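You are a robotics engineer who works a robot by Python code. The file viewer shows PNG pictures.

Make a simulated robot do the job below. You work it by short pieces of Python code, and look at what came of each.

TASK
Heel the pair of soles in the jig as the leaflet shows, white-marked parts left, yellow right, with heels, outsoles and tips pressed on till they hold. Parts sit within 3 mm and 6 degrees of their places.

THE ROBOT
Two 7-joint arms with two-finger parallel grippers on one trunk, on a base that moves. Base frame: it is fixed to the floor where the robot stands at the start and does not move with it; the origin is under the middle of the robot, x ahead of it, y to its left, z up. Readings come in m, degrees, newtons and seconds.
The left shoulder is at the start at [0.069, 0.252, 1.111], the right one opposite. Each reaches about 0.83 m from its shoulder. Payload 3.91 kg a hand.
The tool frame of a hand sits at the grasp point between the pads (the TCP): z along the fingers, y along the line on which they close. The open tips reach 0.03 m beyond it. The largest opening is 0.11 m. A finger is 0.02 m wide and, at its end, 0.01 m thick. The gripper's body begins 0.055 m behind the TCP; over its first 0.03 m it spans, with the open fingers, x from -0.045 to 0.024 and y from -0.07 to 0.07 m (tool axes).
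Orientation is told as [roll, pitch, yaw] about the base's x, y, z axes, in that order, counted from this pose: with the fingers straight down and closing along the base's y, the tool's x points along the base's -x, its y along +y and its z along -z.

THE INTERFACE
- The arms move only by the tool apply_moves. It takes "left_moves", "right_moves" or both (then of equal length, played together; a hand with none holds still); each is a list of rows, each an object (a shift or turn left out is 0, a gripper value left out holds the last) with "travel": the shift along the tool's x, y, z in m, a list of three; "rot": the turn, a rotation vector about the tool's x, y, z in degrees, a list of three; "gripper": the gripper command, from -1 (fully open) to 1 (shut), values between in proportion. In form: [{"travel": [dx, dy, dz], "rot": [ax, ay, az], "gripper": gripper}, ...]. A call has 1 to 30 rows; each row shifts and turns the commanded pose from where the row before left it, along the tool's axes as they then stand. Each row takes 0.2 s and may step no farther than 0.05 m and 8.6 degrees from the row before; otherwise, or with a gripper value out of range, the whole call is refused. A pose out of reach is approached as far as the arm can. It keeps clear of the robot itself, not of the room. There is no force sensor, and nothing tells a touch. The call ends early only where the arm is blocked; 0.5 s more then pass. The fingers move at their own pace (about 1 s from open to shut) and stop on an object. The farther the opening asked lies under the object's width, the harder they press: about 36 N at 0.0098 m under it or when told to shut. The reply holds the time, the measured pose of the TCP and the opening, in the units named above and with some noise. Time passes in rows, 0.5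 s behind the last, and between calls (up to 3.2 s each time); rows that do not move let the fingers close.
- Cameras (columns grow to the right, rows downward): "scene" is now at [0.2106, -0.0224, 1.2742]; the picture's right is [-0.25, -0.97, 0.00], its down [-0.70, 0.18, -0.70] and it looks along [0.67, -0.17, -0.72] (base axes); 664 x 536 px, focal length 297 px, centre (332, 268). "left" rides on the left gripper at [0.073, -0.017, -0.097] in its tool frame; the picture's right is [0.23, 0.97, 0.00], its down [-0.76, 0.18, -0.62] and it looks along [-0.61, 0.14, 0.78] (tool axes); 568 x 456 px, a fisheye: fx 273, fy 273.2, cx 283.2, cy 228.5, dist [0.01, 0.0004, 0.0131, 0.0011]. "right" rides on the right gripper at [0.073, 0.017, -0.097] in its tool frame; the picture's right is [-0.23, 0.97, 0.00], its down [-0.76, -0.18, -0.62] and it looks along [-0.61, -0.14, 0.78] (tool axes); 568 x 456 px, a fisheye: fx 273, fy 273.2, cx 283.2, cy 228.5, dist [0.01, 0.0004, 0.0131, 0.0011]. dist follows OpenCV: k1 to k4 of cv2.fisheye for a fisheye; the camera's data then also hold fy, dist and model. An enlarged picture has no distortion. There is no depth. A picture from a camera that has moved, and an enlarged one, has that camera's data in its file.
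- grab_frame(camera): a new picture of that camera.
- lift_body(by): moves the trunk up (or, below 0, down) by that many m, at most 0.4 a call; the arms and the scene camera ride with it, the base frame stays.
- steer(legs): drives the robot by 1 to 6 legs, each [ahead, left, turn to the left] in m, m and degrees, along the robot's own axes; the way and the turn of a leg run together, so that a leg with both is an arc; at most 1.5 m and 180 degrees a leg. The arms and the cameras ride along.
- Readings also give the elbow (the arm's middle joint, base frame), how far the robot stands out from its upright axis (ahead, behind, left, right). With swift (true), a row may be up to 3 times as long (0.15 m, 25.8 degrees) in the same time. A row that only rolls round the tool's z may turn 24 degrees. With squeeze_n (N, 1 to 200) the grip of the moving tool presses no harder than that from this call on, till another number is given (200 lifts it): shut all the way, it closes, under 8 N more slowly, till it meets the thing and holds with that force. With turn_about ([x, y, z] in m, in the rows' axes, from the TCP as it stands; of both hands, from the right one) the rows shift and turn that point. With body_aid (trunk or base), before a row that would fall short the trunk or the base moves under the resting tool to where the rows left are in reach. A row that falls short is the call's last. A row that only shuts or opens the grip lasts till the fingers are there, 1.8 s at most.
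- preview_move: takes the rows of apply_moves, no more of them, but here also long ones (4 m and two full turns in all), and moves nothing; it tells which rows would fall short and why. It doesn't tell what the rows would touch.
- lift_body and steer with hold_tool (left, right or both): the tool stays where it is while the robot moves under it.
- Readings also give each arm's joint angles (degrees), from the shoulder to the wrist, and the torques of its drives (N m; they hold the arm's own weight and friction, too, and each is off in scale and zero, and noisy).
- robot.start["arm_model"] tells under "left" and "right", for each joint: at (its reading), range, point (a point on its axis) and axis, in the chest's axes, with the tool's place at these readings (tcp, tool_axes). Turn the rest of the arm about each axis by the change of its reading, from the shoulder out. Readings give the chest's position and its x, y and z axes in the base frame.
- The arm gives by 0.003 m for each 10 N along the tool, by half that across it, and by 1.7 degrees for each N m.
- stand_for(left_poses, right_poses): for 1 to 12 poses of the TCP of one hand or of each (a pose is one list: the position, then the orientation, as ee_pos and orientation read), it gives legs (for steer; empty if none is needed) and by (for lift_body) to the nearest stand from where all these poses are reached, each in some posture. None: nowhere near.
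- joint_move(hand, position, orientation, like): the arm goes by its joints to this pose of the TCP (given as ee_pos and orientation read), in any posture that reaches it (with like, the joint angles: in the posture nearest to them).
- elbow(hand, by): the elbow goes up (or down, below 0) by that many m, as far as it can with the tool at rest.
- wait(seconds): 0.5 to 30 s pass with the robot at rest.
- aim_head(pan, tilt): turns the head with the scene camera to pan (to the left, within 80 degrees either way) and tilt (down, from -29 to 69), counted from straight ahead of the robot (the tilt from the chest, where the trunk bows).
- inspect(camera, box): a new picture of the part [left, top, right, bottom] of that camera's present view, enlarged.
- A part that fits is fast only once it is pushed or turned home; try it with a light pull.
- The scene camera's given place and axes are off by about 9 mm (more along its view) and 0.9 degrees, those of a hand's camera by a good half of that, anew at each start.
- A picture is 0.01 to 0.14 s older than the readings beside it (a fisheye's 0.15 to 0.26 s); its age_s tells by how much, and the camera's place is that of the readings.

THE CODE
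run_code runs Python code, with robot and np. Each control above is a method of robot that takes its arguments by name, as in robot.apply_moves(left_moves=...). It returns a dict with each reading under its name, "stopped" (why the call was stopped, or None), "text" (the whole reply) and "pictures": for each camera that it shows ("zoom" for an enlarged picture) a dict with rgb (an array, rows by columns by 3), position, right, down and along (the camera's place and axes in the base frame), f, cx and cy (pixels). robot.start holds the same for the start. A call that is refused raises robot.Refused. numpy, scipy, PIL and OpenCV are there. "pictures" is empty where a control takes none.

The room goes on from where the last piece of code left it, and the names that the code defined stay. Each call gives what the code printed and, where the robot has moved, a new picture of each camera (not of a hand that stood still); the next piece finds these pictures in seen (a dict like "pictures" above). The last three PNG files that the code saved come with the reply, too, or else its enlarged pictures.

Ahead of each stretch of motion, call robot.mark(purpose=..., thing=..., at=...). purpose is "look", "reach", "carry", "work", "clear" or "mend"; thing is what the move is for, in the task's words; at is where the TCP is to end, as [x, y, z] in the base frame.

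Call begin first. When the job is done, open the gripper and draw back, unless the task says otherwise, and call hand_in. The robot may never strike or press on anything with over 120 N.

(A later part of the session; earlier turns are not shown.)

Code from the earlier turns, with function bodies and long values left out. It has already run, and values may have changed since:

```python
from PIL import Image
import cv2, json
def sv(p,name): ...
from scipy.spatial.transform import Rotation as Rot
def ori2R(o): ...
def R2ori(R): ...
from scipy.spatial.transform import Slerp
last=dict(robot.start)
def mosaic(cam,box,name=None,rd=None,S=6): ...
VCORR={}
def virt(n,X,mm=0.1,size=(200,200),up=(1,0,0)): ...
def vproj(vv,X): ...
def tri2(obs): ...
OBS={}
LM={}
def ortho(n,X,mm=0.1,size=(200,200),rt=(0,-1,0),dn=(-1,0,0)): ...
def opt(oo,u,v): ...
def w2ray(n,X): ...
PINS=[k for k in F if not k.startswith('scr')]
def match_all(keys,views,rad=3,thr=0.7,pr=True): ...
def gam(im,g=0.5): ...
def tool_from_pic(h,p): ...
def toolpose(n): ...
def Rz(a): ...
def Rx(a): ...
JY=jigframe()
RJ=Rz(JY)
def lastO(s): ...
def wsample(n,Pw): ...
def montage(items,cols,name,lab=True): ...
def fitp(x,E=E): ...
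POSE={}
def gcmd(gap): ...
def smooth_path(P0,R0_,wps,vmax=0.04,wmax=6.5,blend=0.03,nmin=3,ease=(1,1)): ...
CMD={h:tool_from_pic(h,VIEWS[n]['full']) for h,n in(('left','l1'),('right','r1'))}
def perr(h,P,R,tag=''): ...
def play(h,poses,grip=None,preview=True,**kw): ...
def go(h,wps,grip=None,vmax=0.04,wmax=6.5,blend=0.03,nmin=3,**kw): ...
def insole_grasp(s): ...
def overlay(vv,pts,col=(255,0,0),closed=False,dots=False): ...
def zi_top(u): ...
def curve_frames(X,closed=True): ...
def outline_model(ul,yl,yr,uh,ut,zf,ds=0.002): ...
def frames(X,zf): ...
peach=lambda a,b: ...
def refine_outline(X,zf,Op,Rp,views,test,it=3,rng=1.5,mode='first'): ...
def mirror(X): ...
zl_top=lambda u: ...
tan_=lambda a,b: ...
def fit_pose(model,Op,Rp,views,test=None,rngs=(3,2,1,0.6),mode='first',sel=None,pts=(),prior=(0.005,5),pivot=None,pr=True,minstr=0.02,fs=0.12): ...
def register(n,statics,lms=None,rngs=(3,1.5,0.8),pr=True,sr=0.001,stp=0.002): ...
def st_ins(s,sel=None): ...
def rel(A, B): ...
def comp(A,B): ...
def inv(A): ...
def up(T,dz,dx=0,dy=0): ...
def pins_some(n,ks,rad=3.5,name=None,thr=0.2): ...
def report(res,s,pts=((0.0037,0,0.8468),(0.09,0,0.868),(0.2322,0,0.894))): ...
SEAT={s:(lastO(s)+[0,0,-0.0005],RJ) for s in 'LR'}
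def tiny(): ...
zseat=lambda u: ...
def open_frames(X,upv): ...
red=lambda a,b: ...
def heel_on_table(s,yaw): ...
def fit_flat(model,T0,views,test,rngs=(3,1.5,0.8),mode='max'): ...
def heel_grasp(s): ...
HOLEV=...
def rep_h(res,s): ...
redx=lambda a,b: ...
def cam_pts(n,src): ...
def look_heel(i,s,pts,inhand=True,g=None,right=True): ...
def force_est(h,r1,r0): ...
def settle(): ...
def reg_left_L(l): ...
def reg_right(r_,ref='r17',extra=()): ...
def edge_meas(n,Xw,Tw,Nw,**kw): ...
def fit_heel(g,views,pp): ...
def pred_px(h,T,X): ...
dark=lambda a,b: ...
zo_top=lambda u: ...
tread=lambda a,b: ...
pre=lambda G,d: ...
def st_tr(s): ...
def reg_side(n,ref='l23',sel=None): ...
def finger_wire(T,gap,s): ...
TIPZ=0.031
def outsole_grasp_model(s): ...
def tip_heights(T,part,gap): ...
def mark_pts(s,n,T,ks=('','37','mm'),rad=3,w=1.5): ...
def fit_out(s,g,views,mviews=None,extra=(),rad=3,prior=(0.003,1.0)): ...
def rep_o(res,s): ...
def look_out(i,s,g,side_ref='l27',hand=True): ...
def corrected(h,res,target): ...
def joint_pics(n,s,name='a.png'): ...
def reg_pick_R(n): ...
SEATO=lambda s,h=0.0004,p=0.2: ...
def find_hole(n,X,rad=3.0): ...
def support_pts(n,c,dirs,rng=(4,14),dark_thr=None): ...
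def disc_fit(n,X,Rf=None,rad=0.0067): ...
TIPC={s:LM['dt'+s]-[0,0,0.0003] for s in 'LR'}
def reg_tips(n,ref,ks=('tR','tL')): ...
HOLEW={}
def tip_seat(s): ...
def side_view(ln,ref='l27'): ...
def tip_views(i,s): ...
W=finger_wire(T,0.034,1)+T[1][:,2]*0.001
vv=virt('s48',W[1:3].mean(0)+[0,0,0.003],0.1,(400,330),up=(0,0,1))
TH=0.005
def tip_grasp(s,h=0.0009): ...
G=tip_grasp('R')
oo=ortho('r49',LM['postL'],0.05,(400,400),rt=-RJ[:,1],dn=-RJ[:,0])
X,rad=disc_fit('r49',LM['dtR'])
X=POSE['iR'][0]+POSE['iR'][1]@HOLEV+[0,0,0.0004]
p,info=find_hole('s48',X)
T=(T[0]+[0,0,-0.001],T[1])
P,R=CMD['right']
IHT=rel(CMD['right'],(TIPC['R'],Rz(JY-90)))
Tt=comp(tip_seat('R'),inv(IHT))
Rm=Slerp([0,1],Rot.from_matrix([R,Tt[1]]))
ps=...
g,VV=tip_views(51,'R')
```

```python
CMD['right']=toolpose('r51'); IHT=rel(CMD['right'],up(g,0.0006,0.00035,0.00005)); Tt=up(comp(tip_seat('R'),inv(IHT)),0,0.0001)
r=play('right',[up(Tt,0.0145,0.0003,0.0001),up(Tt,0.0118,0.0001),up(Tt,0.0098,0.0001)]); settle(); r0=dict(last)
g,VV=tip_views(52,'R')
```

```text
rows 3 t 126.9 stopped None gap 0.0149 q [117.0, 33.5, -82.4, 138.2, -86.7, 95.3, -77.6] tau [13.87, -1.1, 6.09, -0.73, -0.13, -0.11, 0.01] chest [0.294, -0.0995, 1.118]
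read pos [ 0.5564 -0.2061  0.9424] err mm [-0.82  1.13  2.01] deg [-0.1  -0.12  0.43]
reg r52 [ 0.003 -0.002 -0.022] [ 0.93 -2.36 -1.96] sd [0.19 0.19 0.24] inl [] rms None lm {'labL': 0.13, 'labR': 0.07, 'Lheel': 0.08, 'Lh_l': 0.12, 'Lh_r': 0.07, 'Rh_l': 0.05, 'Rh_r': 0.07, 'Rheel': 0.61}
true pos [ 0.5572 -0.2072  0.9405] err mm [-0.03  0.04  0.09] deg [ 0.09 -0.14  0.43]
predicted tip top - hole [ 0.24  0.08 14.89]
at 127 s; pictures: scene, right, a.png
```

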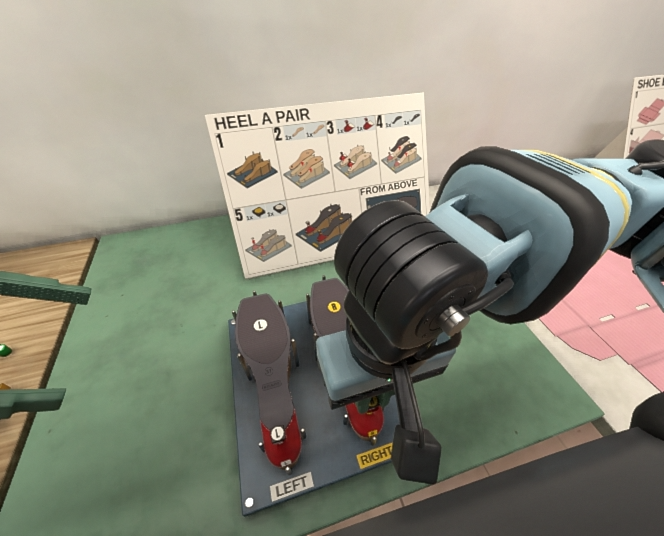

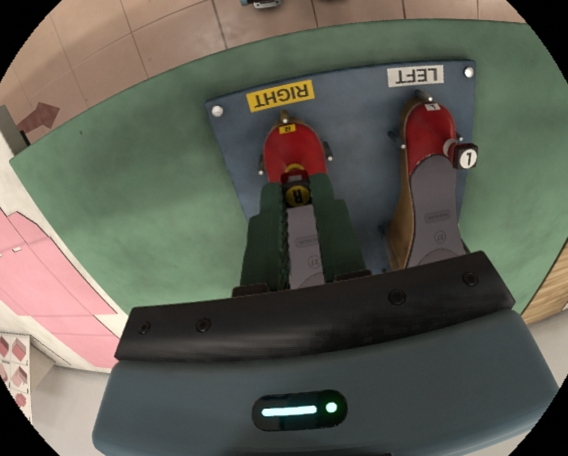

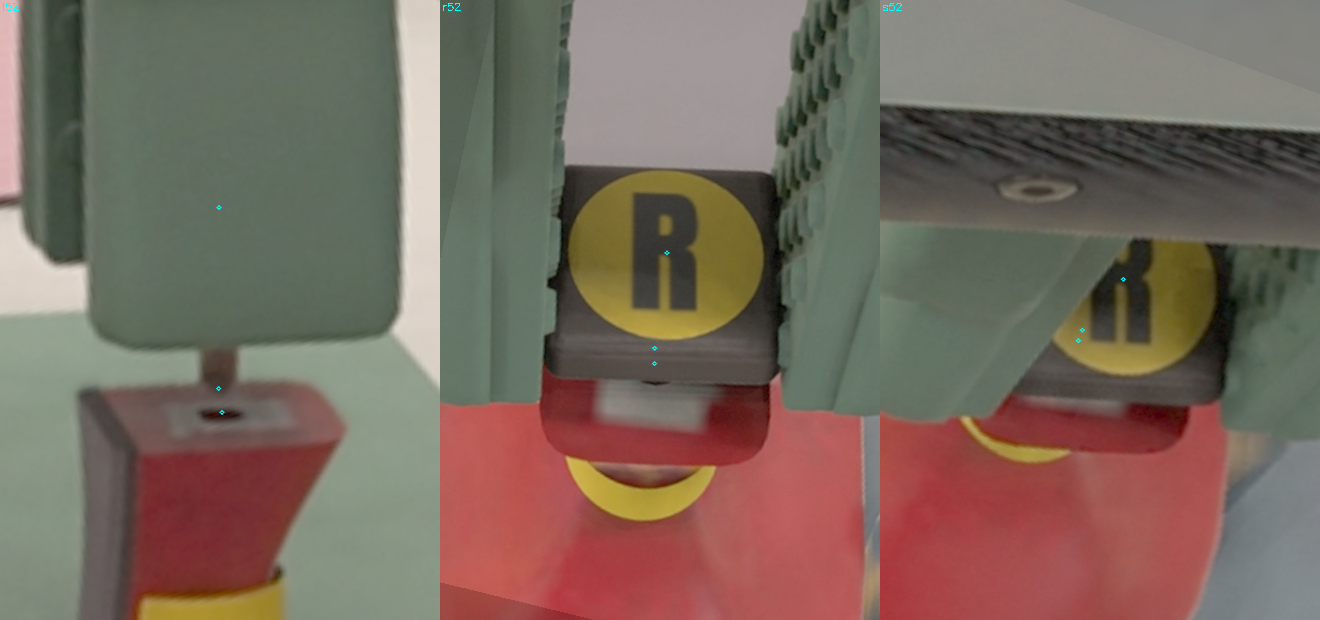

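```python
robot.mark(purpose='work',thing='yellow-marked tip',at=[float(x) for x in Tt[0]])
r=play('right',[up(Tt,0.0075,0.0001),up(Tt,0.0045,0.0004),up(Tt,0.0012,0.0008),up(Tt,-0.0022,0.0011,-0.0001),up(Tt,-0.0056,0.0014,-0.0002),up(Tt,-0.009,0.0016,-0.0003),up(Tt,-0.012,0.0018,-0.0003)]); settle(); print('F',force_est('right',last,r0))
g,VV=tip_views(53,'R')
```

```text
rows 7 t 128.9 stopped None gap 0.0149 q [116.0, 33.7, -84.4, 138.2, -89.1, 94.2, -78.0] tau [6.35, -0.53, -0.83, -1.44, -0.9, -0.3, 0.03] chest [0.2927, -0.1012, 1.1201]
read pos [ 0.5574 -0.2053  0.9325] err mm [-1.53  2.17 13.91] deg [ 0.01 -0.41  0.53]
F [  3.5   2.3 -30.4]
reg r53 [ 0.005  0.001 -0.019] [ 0.06 -0.02 -2.77] sd [0.18 0.18 0.21] inl [] rms None lm {'labL': 0.17, 'labR': 0.07, 'Lheel': 0.05, 'Lh_l': 0.07, 'Lh_r': 0.01, 'Rh_l': 0.08, 'Rh_r': 0.05, 'Rheel': 0.57}
true pos [ 0.5569 -0.207   0.9311] err mm [-2.07  0.43 12.47] deg [ 0.05 -0.51  0.49]
predicted tip top - hole [0.08 0.23 5.47]
at 129 s; pictures: scene, right, a.png
```

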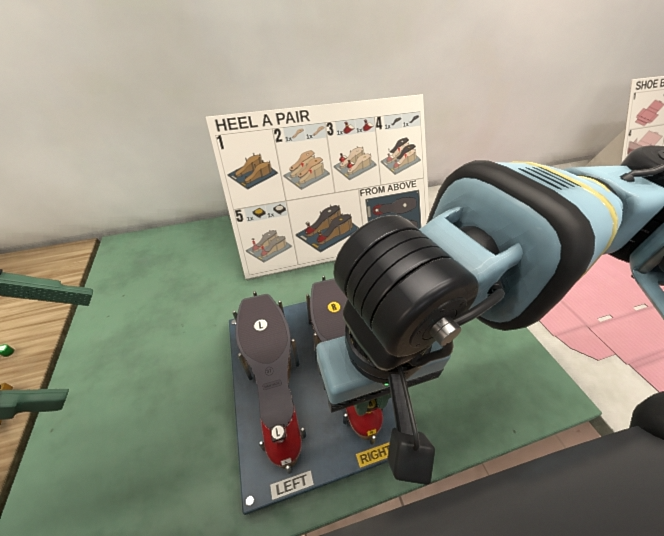

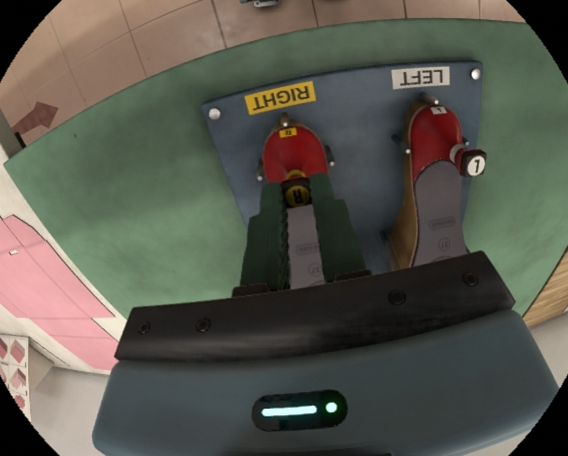

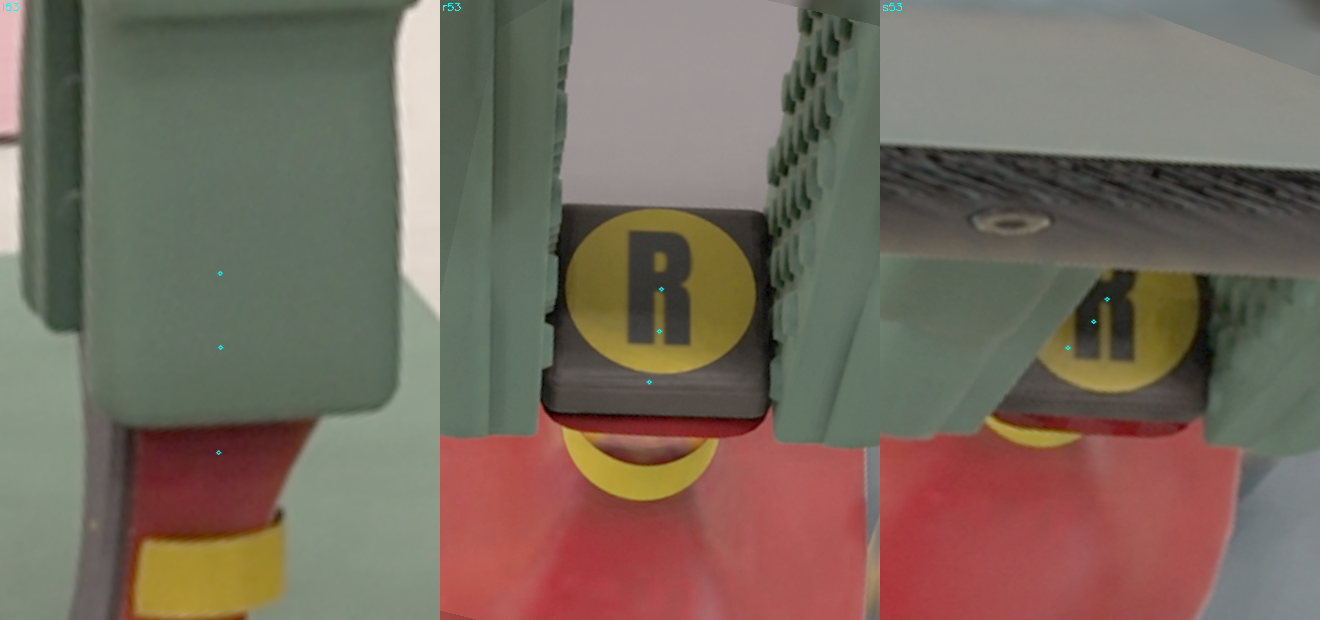

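```python
r=play('right',[up(Tt,-0.006,0.001),up(Tt,0.0,0.0003),up(Tt,0.004,0.0)]); settle(); print('F',force_est('right',last,r0))
g,VV=tip_views(54,'R')
its=[(gam(virt(n,HOLEW['R']+RJ@[0.01,0,-0.022],0.16,(560,480),up=(0,0,1))['rgb'],0.6),n) for n in('l53','l54')]; montage(its,2,'b.png')
```

```text
rows 3 t 130.3 stopped None gap 0.0149 q [116.3, 33.5, -83.9, 138.3, -88.3, 94.5, -77.7] tau [14.54, -0.19, 6.94, -0.52, 0.13, -0.11, -0.06] chest [0.2932, -0.1004, 1.1197]
read pos [ 0.5557 -0.2072  0.9355] err mm [-1.42  0.04  0.91] deg [-0.   -0.11  0.43]
F [-0.7 -1.3  1.9]
reg r54 [-0.    -0.003  0.005] [ 0.42 -1.25 -2.26] sd [0.18 0.18 0.2 ] inl [] rms None lm {'labL': 0.12, 'labR': 0.1, 'Lheel': 0.13, 'Lh_l': 0.04, 'Lh_r': 0.05, 'Rh_l': 0.11, 'Rh_r': 0.01, 'Rheel': 0.45}
true pos [ 0.5571 -0.2069  0.9339] err mm [-0.06  0.33 -0.68] deg [ 0.05 -0.07  0.38]
predicted tip top - hole [0.09 0.35 8.32]
at 131 s; pictures: scene, a.png, b.png
```

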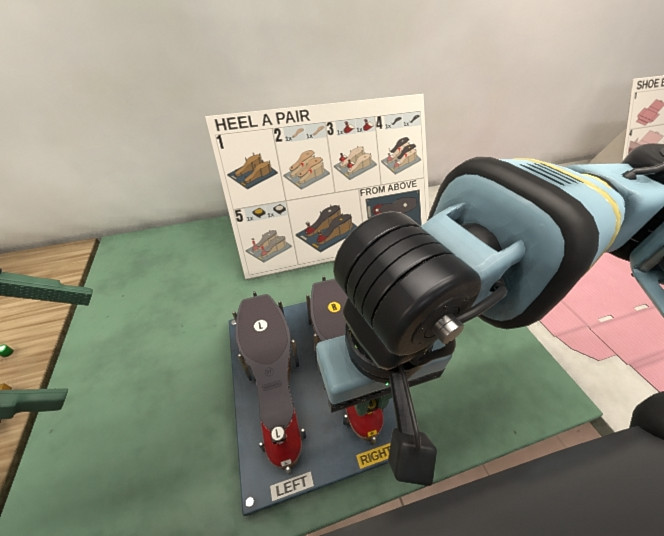

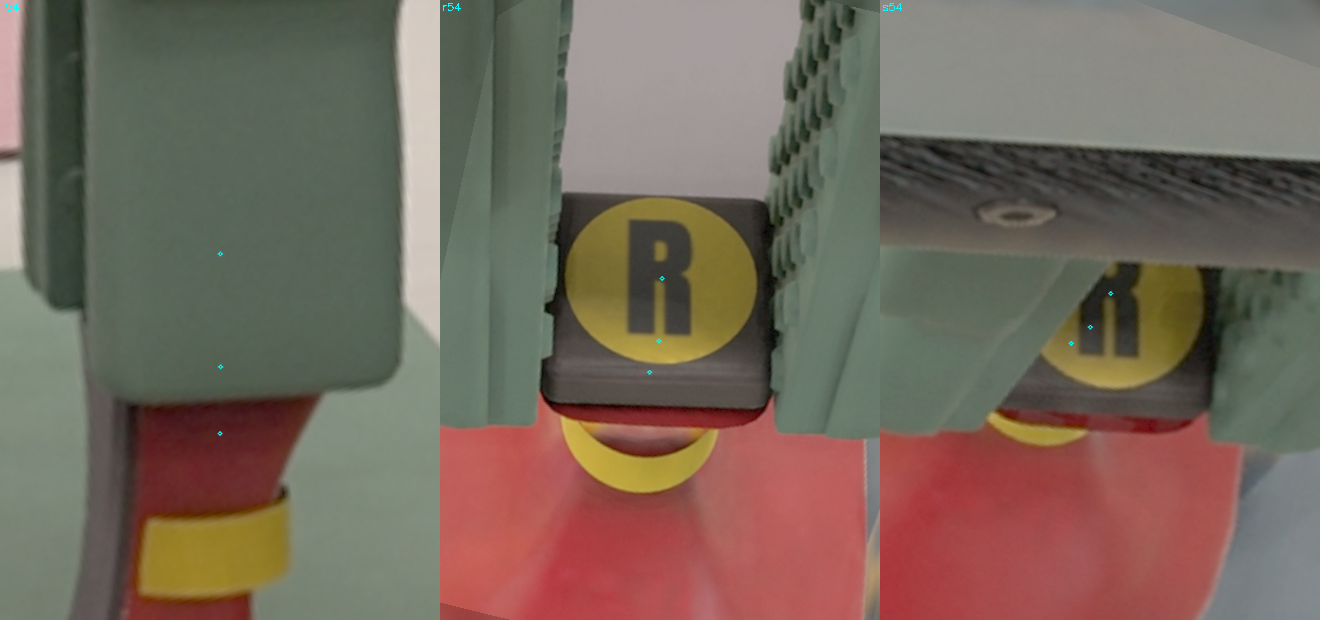

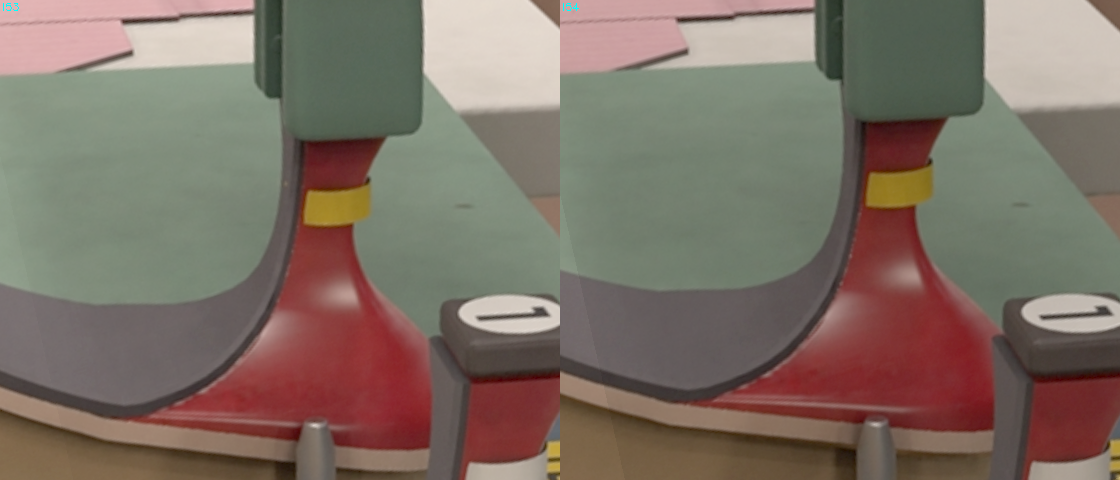

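```python
r=play('right',[up(Tt,0.002,0.0,-0.0001),up(Tt,0.0002,0.0,-0.0002)])
PE=np.array([0.61,-0.38,1.03])
robot.mark(purpose='clear',thing='yellow-marked tip',at=[float(x) for x in PE])
r=play('right',[CMD['right']],grip=gcmd(0.034))
P,R=CMD['right']
ps=smooth_path(P,R,[(P+[0.002,0,0.045],R),(PE,R)],vmax=0.04,blend=0.025)
r=play('right',ps,grip={3:-1.0}); settle()
side_view('l55'); mosaic('scene',[225,240,440,515],'s55'); mosaic('right',[270,0,545,260],'r55')
pins_some('s55',PINS,rad=2); match_all(['labL','labR'],['s55'],pr=False); register('s55',[],pr=False)
vv=virt('l55',[0.64,-0.14,0.875],0.22,(1330,560),up=(0,0,1)); sv({'rgb':gam(vv['rgb'],0.7)},'a.png')
montage([(gam(virt('l55',HOLEW[s],0.07,(440,400),up=(0,0,1))['rgb'],0.5),'side '+s) for s in 'LR']+[(gam(virt('s55',HOLEW['R'],0.07,(440,400),up=RJ[:,0])['rgb'],0.6),'top R')],3,'b.png')
```

```text
rows 2 t 131.5 stopped None gap 0.0149 q [116.0, 33.5, -84.3, 138.4, -88.9, 94.4, -77.6] tau [14.1, -0.08, 6.24, -0.73, 0.11, 0.06, -0.01] chest [0.293, -0.1004, 1.1199]
read pos [ 0.557  -0.2057  0.9324] err mm [-0.12  1.74  1.61] deg [ 0.   -0.21  0.43]
rows 1 t 132.0 stopped None gap 0.0338 q [115.9, 33.4, -84.4, 138.4, -89.1, 94.4, -77.5] tau [13.84, -0.27, 6.7, -0.33, -0.04, -0.05, -0.07] chest [0.2931, -0.1004, 1.1198]
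read pos [ 0.5562 -0.2055  0.9327] err mm [-0.92  1.94  1.91] deg [-0.09 -0.42  0.33]
rows 9 t 134.1 stopped None gap 0.1097 q [121.1, 65.2, -70.0, 131.3, -74.4, 105.5, -114.0] tau [12.81, -1.55, 6.21, -1.76, -0.14, 0.05, 0.0] chest [0.2925, -0.1, 1.1232]
read pos [ 0.6105 -0.3806  1.0324] err mm [ 0.5 -0.6  2.4] deg [-0.09 -0.32  0.33]
at 135 s; pictures: scene, right, a.png, b.png
```

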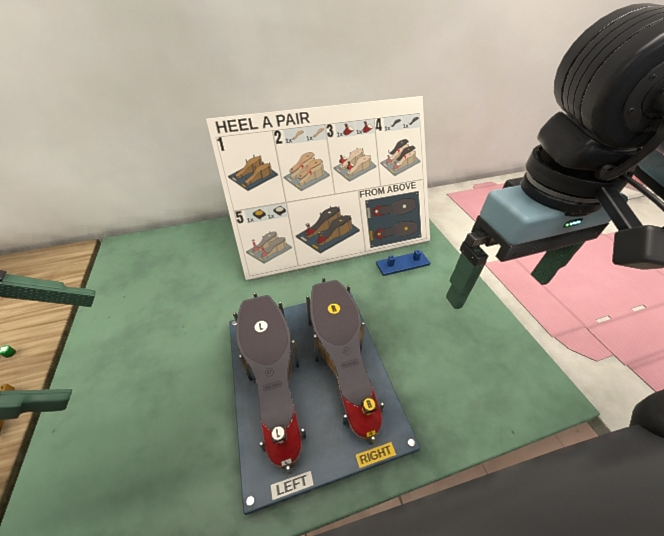

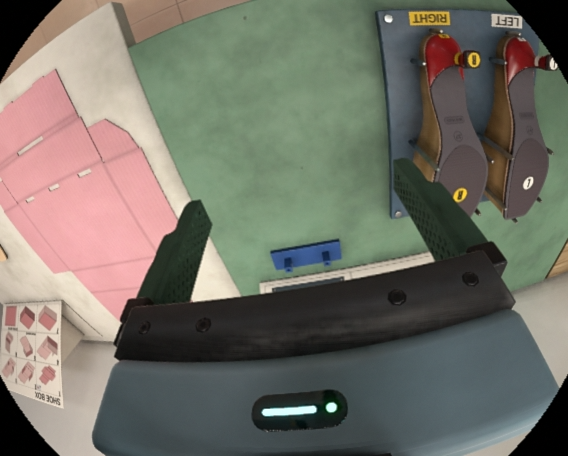

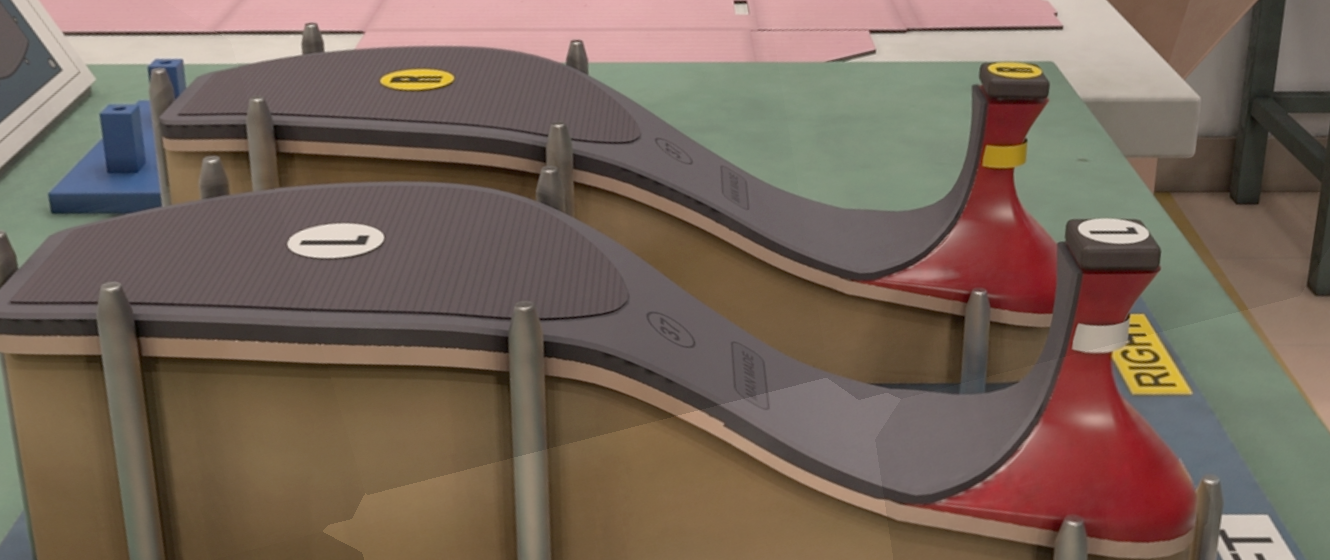

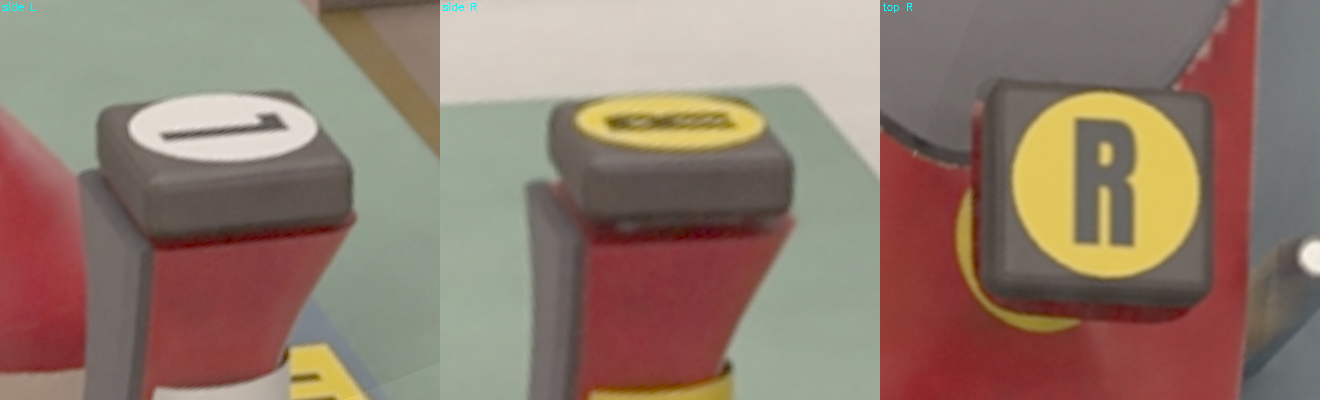

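```python
VCORR['r55']=np.r_[0,0,0,0.001,-0.001,-0.002]; match_all(['labL','labR'],['r55'],rad=7,pr=False); register('r55',[],pr=False); pins_some('r55',['Rheel','Rh_r','Rm_r','Lheel','Lh_r','Rtoe','Lm_r','Rm_l'],rad=1.5,thr=0.28); register('r55',[],sr=0.002)
DISC={}
for s in 'LR':
    ob=[(n,w2ray(n,disc_fit(n,np.r_[HOLEW[s][:2],0.905])[0])) for n in('s55','l55')]; X,e=tri2(ob); DISC[s]=X; print(s,'disc',X,e,'in last frame',((X-lastO(s))@RJ*1000).round(2))
    res=fit_out(s,SEATO(s),['s55','l55','r55'],['s55'],rad=2); d=rel(SEAT[s],res)
    print('   outsole vs last: rot',np.degrees(Rot.from_matrix(d[1]).as_rotvec()).round(2),[((d[0]+d[1]@np.array(p)-p)*1000).round(2) for p in ((0.032,0,0.8993),(0.159,0,0.898),(0.2323,0,0.894))])
its=[]
for s in 'LR':
    for n in('l55','r55'):
        sg=1 if n=='l55' else -1
        oo=ortho(n,np.r_[DISC[s][:2],0.9]+RJ@[0,sg*0.008,0],0.04,(560,300),rt=-sg*RJ[:,0],dn=(0,0,-1)); im=gam(oo['rgb'],0.5).copy()
        for zz in range(-5,6): cv2.line(im,(0,150+zz*25),(14 if zz else 30,150+zz*25),(0,255,255),1)
        its.append((im,s+n))
montage(its,2,'a.png')
```

```text
reg r55 [ 0.004 -0.001 -0.019] [ 2.16 -2.97 -1.83] sd [0.3  0.29 0.29] inl [] rms None lm {'labL': 0.01, 'labR': 0.12, 'Rheel': 0.06, 'Rh_r': 0.2, 'Rm_r': 0.14, 'Lheel': 0.08, 'Lh_r': 0.69, 'Rm_l': 0.06}
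L disc [ 0.5534 -0.0966  0.9047] [0.02, 0.02] in last frame [ 24.71   0.44 904.75]
fit: drot [-0.02 -0.09  0.07] dpos [ 0.1   0.65 -0.11] sd [0.06 0.05 0.05] [0.04 0.03 0.03] inl [(150, 150), (136, 143), (143, 149)] rms 0.131 pts [0.1  0.08 0.11]
   outsole vs last: rot [-0.04  0.26  0.05] [array([0.07, 0.29, 0.69]), array([0.07, 0.4 , 0.12]), array([ 0.05,  0.45, -0.21])]
R disc [ 0.5562 -0.206   0.9069] [0.02, 0.02] in last frame [ 23.57   1.41 906.88]
fit: drot [-0.36  0.03 -0.4 ] dpos [-0.29 -1.04 -0.31] sd [0.06 0.05 0.06] [0.04 0.03 0.03] inl [(149, 149), (134, 137), (80, 80)] rms 0.117 pts [0.11 0.06 0.15]
   outsole vs last: rot [-0.39  0.29 -0.37] [array([-0.31,  0.79,  0.54]), array([-0.32, -0.03, -0.1 ]), array([-0.34, -0.53, -0.46])]
at 135 s; pictures: a.png
```

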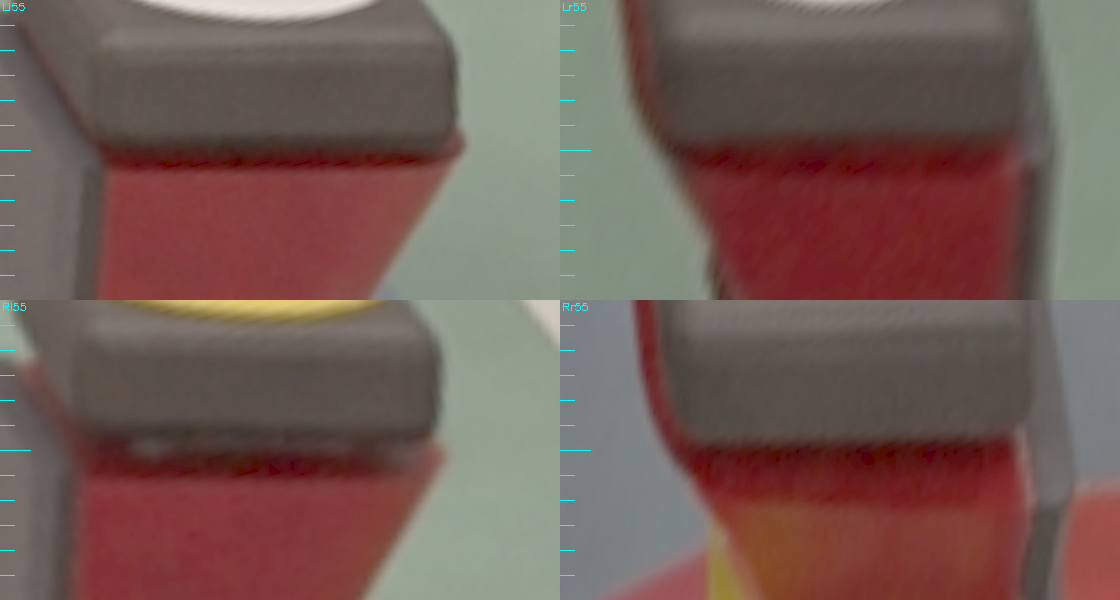

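```python
TP_=up(Tt,0.0053,0.0003,0.0)
robot.mark(purpose='work',thing='yellow-marked tip',at=[float(x) for x in TP_[0]])
P,R=CMD['right']
ps=smooth_path(P,R,[up(TP_,0.04,0.002,-0.004),up(TP_,0.005)],vmax=0.04,blend=0.025)
r=play('right',ps,grip=1.0); settle(); r0=dict(last)
side_view('l56'); mosaic('right',[240,70,480,235],'r56'); match_all(['labL','labR'],['r56'],rad=8,pr=False); register('r56',[],sr=0.001,pr=False)
pins_some('r56',['Lheel','Lh_l','Lh_r','Rh_l','Rh_r'],rad=1.2,thr=0.3); register('r56',[],sr=0.002); T=toolpose('r56'); perr('right',*T,'true')
print('fingertips - tip top',((T[0]+T[1][:,2]*TIPZ-np.r_[HOLEW['R'][:2],0.9052])@RJ*1000).round(1))
sv({'rgb':gam(virt('l56',HOLEW['R']+[0,0,0.008],0.08,(520,480),up=(0,0,1))['rgb'],0.55)},'a.png')
```

```text
rows 9 t 136.9 stopped None gap 0.0003 q [117.4, 33.3, -82.9, 137.7, -86.6, 94.9, -77.8] tau [13.96, -0.61, 6.44, -0.79, -0.16, -0.08, 0.03] chest [0.2945, -0.1007, 1.1185]
read pos [ 0.5593 -0.2053  0.9436] err mm [1.88 1.93 2.71] deg [-0.   -0.11  0.23]
reg r56 [-0.    -0.001 -0.015] [ 1.3  -1.26 -0.87] sd [0.2  0.19 0.26] inl [] rms None lm {'labL': 0.12, 'labR': 0.04, 'Lheel': 0.1, 'Lh_l': 0.14, 'Lh_r': 0.07, 'Rh_l': 0.05, 'Rh_r': 0.08}
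true pos [ 0.5591 -0.2061  0.9414] err mm [1.66 1.09 0.55] deg [ 0.1  -0.11  0.29]
fingertips - tip top [1.9 1.2 5.2]
at 137 s; pictures: scene, right, a.png
```

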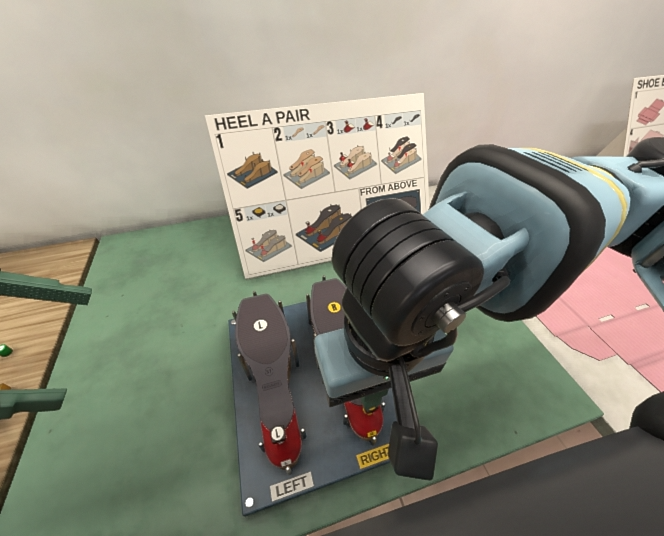

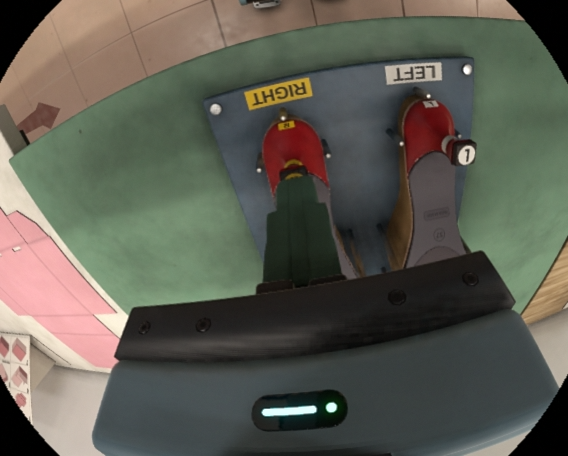

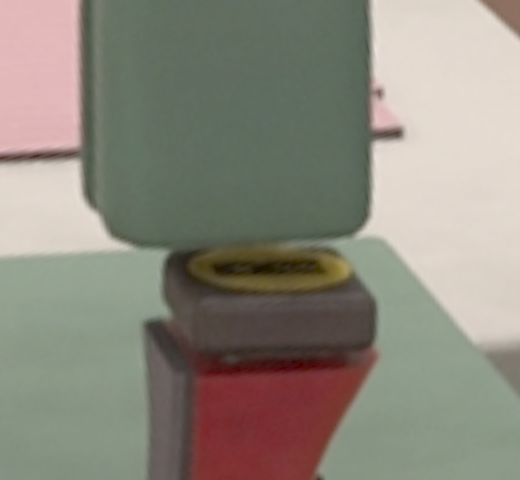

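```python
TP2=up(TP_,0,-0.0010,-0.0008)
r=play('right',[up(TP2,0.001),up(TP2,-0.003,0.0003),up(TP2,-0.0075,0.0008),up(TP2,-0.012,0.0013),up(TP2,-0.0165,0.0018)]); settle(); print('F',force_est('right',last,r0))
side_view('l57')
def gap_pics(pairs,name='a.png'):
    its=[]
    for s,n in pairs:
        c=np.r_[HOLEW[s][:2],0.9]+RJ@[0,0.0085,0]
        oo=ortho(n,c,0.04,(560,300),rt=-RJ[:,0],dn=(0,0,-1)); its.append((gam(oo['rgb'],0.5),s+' '+n))
    montage(its,2,name)
gap_pics([('R','l56'),('R','l57'),('L','l56'),('L','l57')])
```

```text
rows 5 t 138.6 stopped None gap 0.0003 q [116.4, 33.8, -83.4, 138.2, -88.3, 94.8, -77.9] tau [4.59, -0.6, -2.79, -1.1, -0.86, -0.64, -0.05] chest [0.2918, -0.0996, 1.1194]
read pos [ 0.5571 -0.2071  0.9366] err mm [-1.14  0.9  17.21] deg [ 0.01 -0.51  0.23]
F [  3.5   5.4 -42.3]
at 139 s; pictures: scene, right, a.png
```

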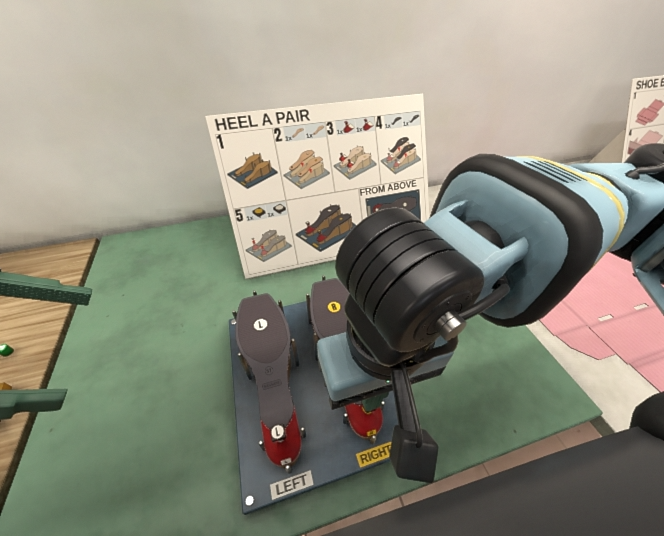

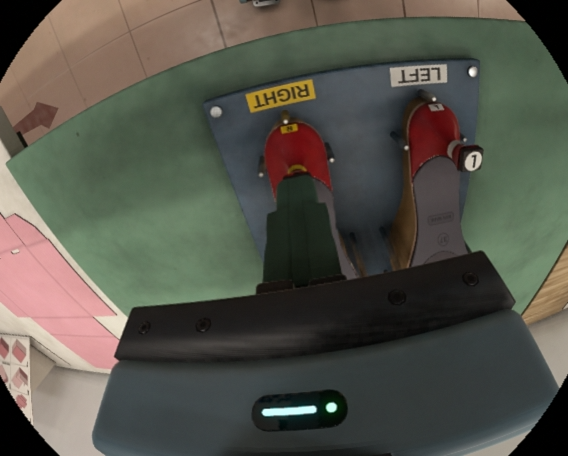

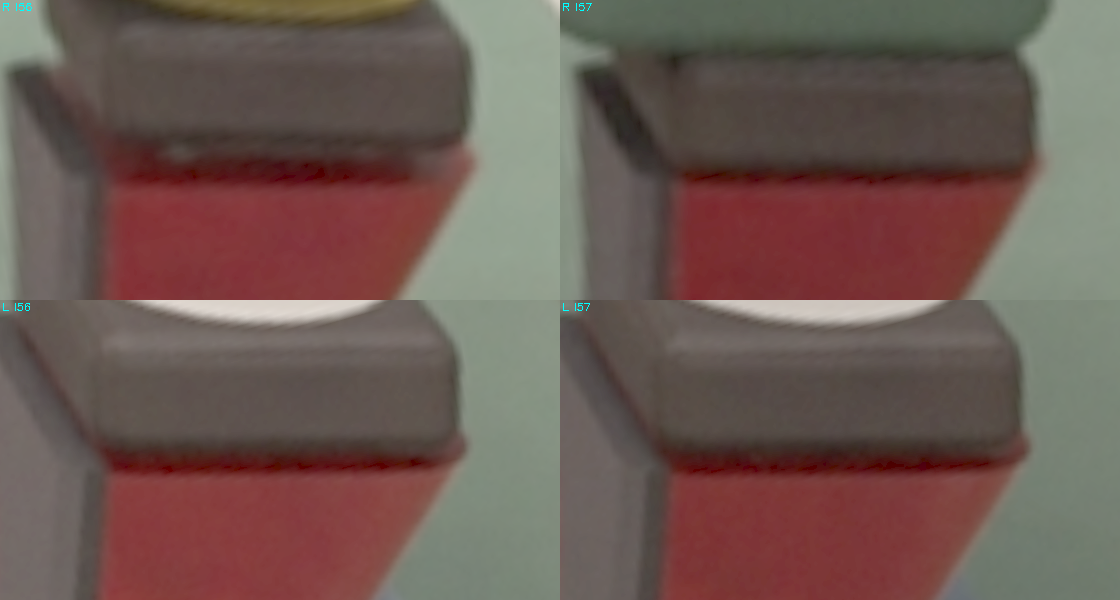

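```python
robot.mark(purpose='clear', thing='yellow-marked tip', at=[float(v) for v in up(TP2,0.02)[0]] if isinstance(TP2,(tuple,list)) else [float(v) for v in up(TP2,0.02)[:3,3]])
r=play('right',[up(TP2,-0.008,0.001),up(TP2,0.0),up(TP2,0.010),up(TP2,0.020)])
r=settle()
print(r['text'][:900] if isinstance(r,dict) else r)
side_view('l58'); gap_pics([('R','l58'),('L','l58')])
```

```text
rows 4 t 140.2 stopped None gap 0.0003 q [118.5, 33.4, -80.6, 138.1, -83.7, 96.2, -77.3] tau [14.66, -0.96, 6.57, -1.34, 0.07, 0.09, 0.03] chest [0.2937, -0.0999, 1.1178]
read pos [ 0.5556 -0.207   0.9568] err mm [-0.85  1.06  0.91] deg [-0.   -0.11  0.23]
time_s: 140.7
left_ee_pos: [0.6554, 0.1008, 1.0233]
left_orientation: [-0.1, -52.7, -84.7]
left_finger_gap: 0.1093
left_joint angles: [104.3, 74.5, -67.4, 125.7, 124.2, -56.3, -41.9]
left_joint torques: [10.84, 2.62, 8.14, -1.09, 0.3, 0.75, 0.06]
left_elbow: [0.4254, 0.4651, 1.0892]
right_ee_pos: [0.5558, -0.2069, 0.9567]
right_orientation: [0.3, -0.1, 2.3]
right_finger_gap: 0.0003
right_joint angles: [118.5, 33.4, -80.6, 138.1, -83.8, 96.2, -77.3]
right_joint torques: [14.01, -0.91, 6.32, -1.22, -0.05, -0.03, -0.03]
right_elbow: [0.6055, -0.5089, 1.1096]
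trunk travel left (down, up): [-0.375, 0.139]
robot x, y, heading: [0.2454, -0.0971, 0.3]
stands out: [0.484, 0.3, 0.637, 0.476]
chest position: [0.2937, -0.0999, 1.1179]
chest axes: [[0.8735, 0.0014, -0.4868], [-0.0016, 1.0, 0.0], [0.4868, 0.0008, 0.8735]]
head pan, tilt: [-14.5, 45.9]
at 141 s; pictures: scene, right, a.png
```

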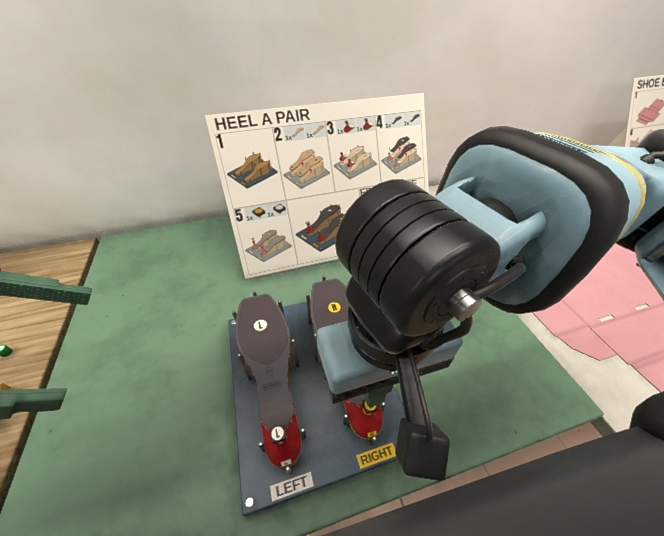

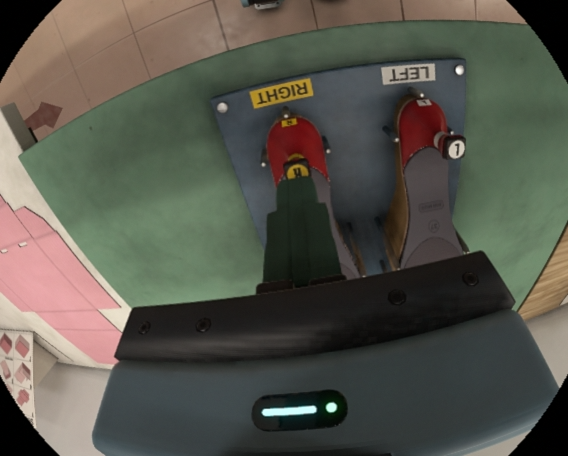

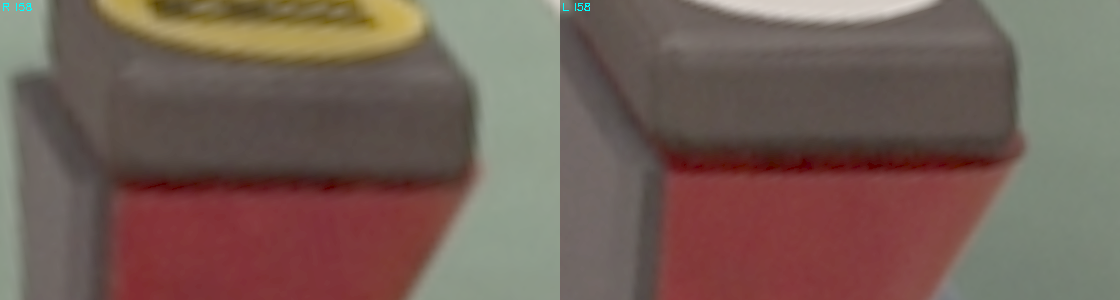

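```python
import inspect as _i
its=[]
for s in 'RL':
    c=np.r_[HOLEW[s][:2],0.9]+RJ@[0,0.0085,0]
    oo=ortho('l58',c,0.05,(700,560),rt=-RJ[:,0],dn=(0,0,-1)); its.append((gam(oo['rgb'],0.6),s))
montage(its,2,'a.png')
print(HOLEW)
```

```text
{'L': array([ 0.5534, -0.0974,  0.899 ]), 'R': array([ 0.5573, -0.2072,  0.8991])}
at 141 s; pictures: a.png
```

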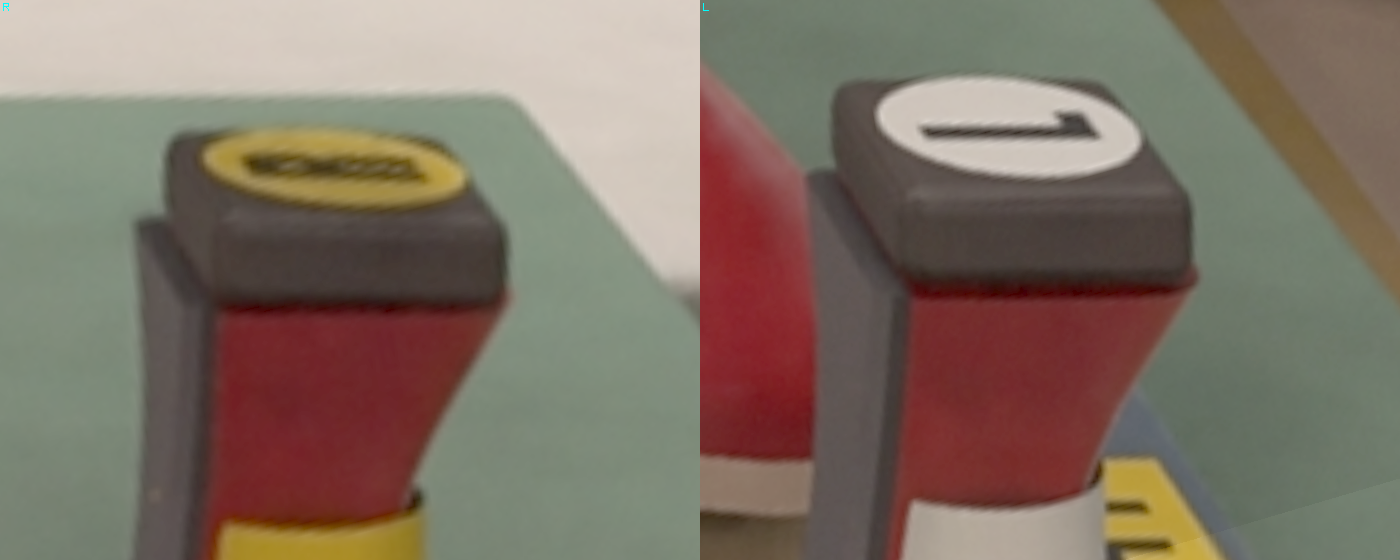

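```python
TPL=(TP2[0]+np.array([-0.004,0.1102,0.0]),TP2[1])
robot.mark(purpose='reach', thing='white-marked tip', at=[float(v) for v in up(TPL,0.006)[0]])
path=smooth_path(*CMD['right'],[(up(TPL,0.022,0,-0.012)),up(TPL,0.006)],0.035,6.5,0.012)
for p in path: print((p[0]-TPL[0]).round(4))
r=play('right',path)
r0=settle()
print(r0['right_ee_pos'],r0['right_orientation'])
side_view('l59')
c=np.r_[HOLEW['L'][:2],0.905]
oo=ortho('l59',c,0.06,(700,560),rt=-RJ[:,0],dn=(0,0,-1)); montage([(gam(oo['rgb'],0.6),'L')],1,'a.png')
```

```text
[ 0.0038 -0.1047  0.0201]
[ 0.0032 -0.0882  0.0204]
[ 0.0022 -0.0607  0.021 ]
[ 0.0012 -0.0332  0.0216]
[ 0.0004 -0.0119  0.0188]
[ 0.0001 -0.0027  0.0097]
[0.    0.    0.006]
rows 7 t 142.5 stopped None gap 0.0003 q [117.7, 11.6, -84.7, 124.5, -88.3, 94.6, -69.4] tau [14.99, -0.53, 7.39, -0.36, -0.07, -0.09, -0.03] chest [0.2946, -0.0994, 1.1206]
read pos [ 0.553  -0.0939  0.9429] err mm [0.55 3.96 1.01] deg [-0.   -0.11  0.23]
[0.553, -0.0942, 0.9429] [0.3, -0.1, 2.3]
at 143 s; pictures: scene, right, a.png
```

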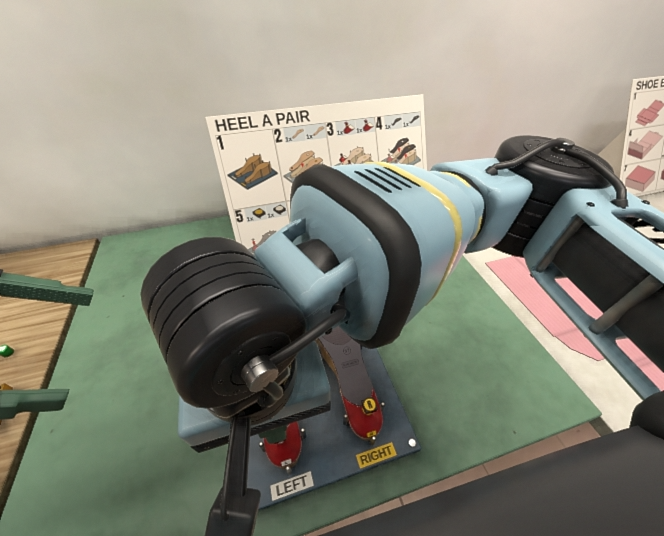

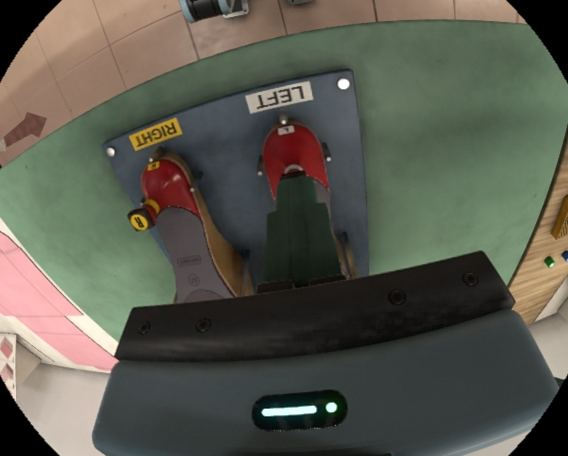

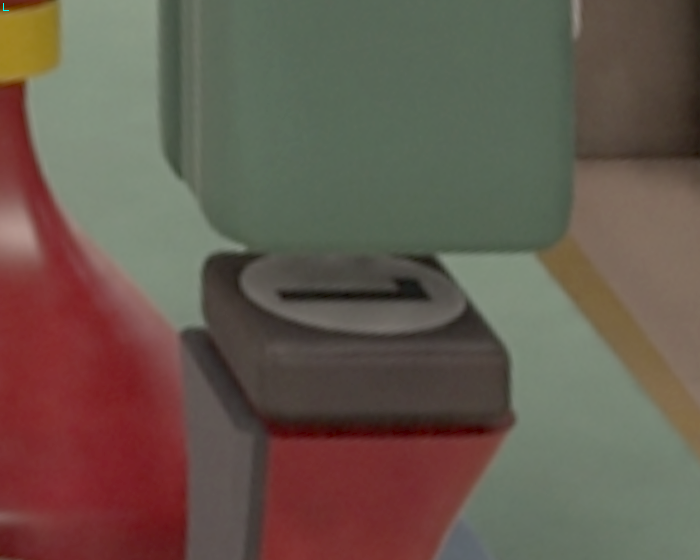

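```python
pr=robot.grab_frame(camera='right')['pictures']['right']
print(tool_from_pic('right',pr), TPL[0])
z=robot.inspect(camera='right',box=[235,110,355,230])
```

```text
(array([ 0.5509, -0.0958,  0.9439]), array([[-0.9991, -0.0415,  0.0029],
       [-0.0415,  0.9991,  0.0064],
       [-0.0032,  0.0063, -1.    ]])) [ 0.5524 -0.0979  0.9359]
at 143 s; pictures: 1525_zoom.png
```

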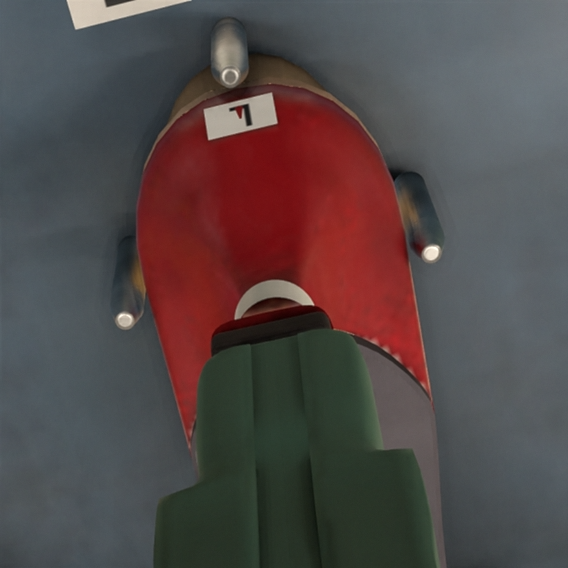

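```python
TPL=up(TPL,0,0,-0.0017)
robot.mark(purpose='work', thing='white-marked tip', at=[float(v) for v in TPL[0]])
r=play('right',[up(TPL,0.001),up(TPL,-0.003,0.0003),up(TPL,-0.0075,0.0008),up(TPL,-0.012,0.0013),up(TPL,-0.0165,0.0018)])
r1=settle()
print(r1['right_ee_pos'],r1['right_orientation'],force_est('right',r1,r0))
side_view('l60'); gap_pics([('L','l58'),('L','l60')])
```

```text
rows 5 t 144.3 stopped None gap 0.0003 q [117.7, 12.3, -86.0, 124.8, -89.2, 93.4, -69.8] tau [6.86, -0.42, -2.52, -1.77, -1.18, -0.6, -0.02] chest [0.2914, -0.1009, 1.1197]
read pos [ 0.5512 -0.0982  0.9376] err mm [-3.11  1.3  18.21] deg [ 0.21 -0.3   0.23]
[0.5512, -0.0981, 0.9376] [0.5, -0.3, 2.3] [  3.9   6.4 -37.8]
at 145 s; pictures: scene, right, a.png
```

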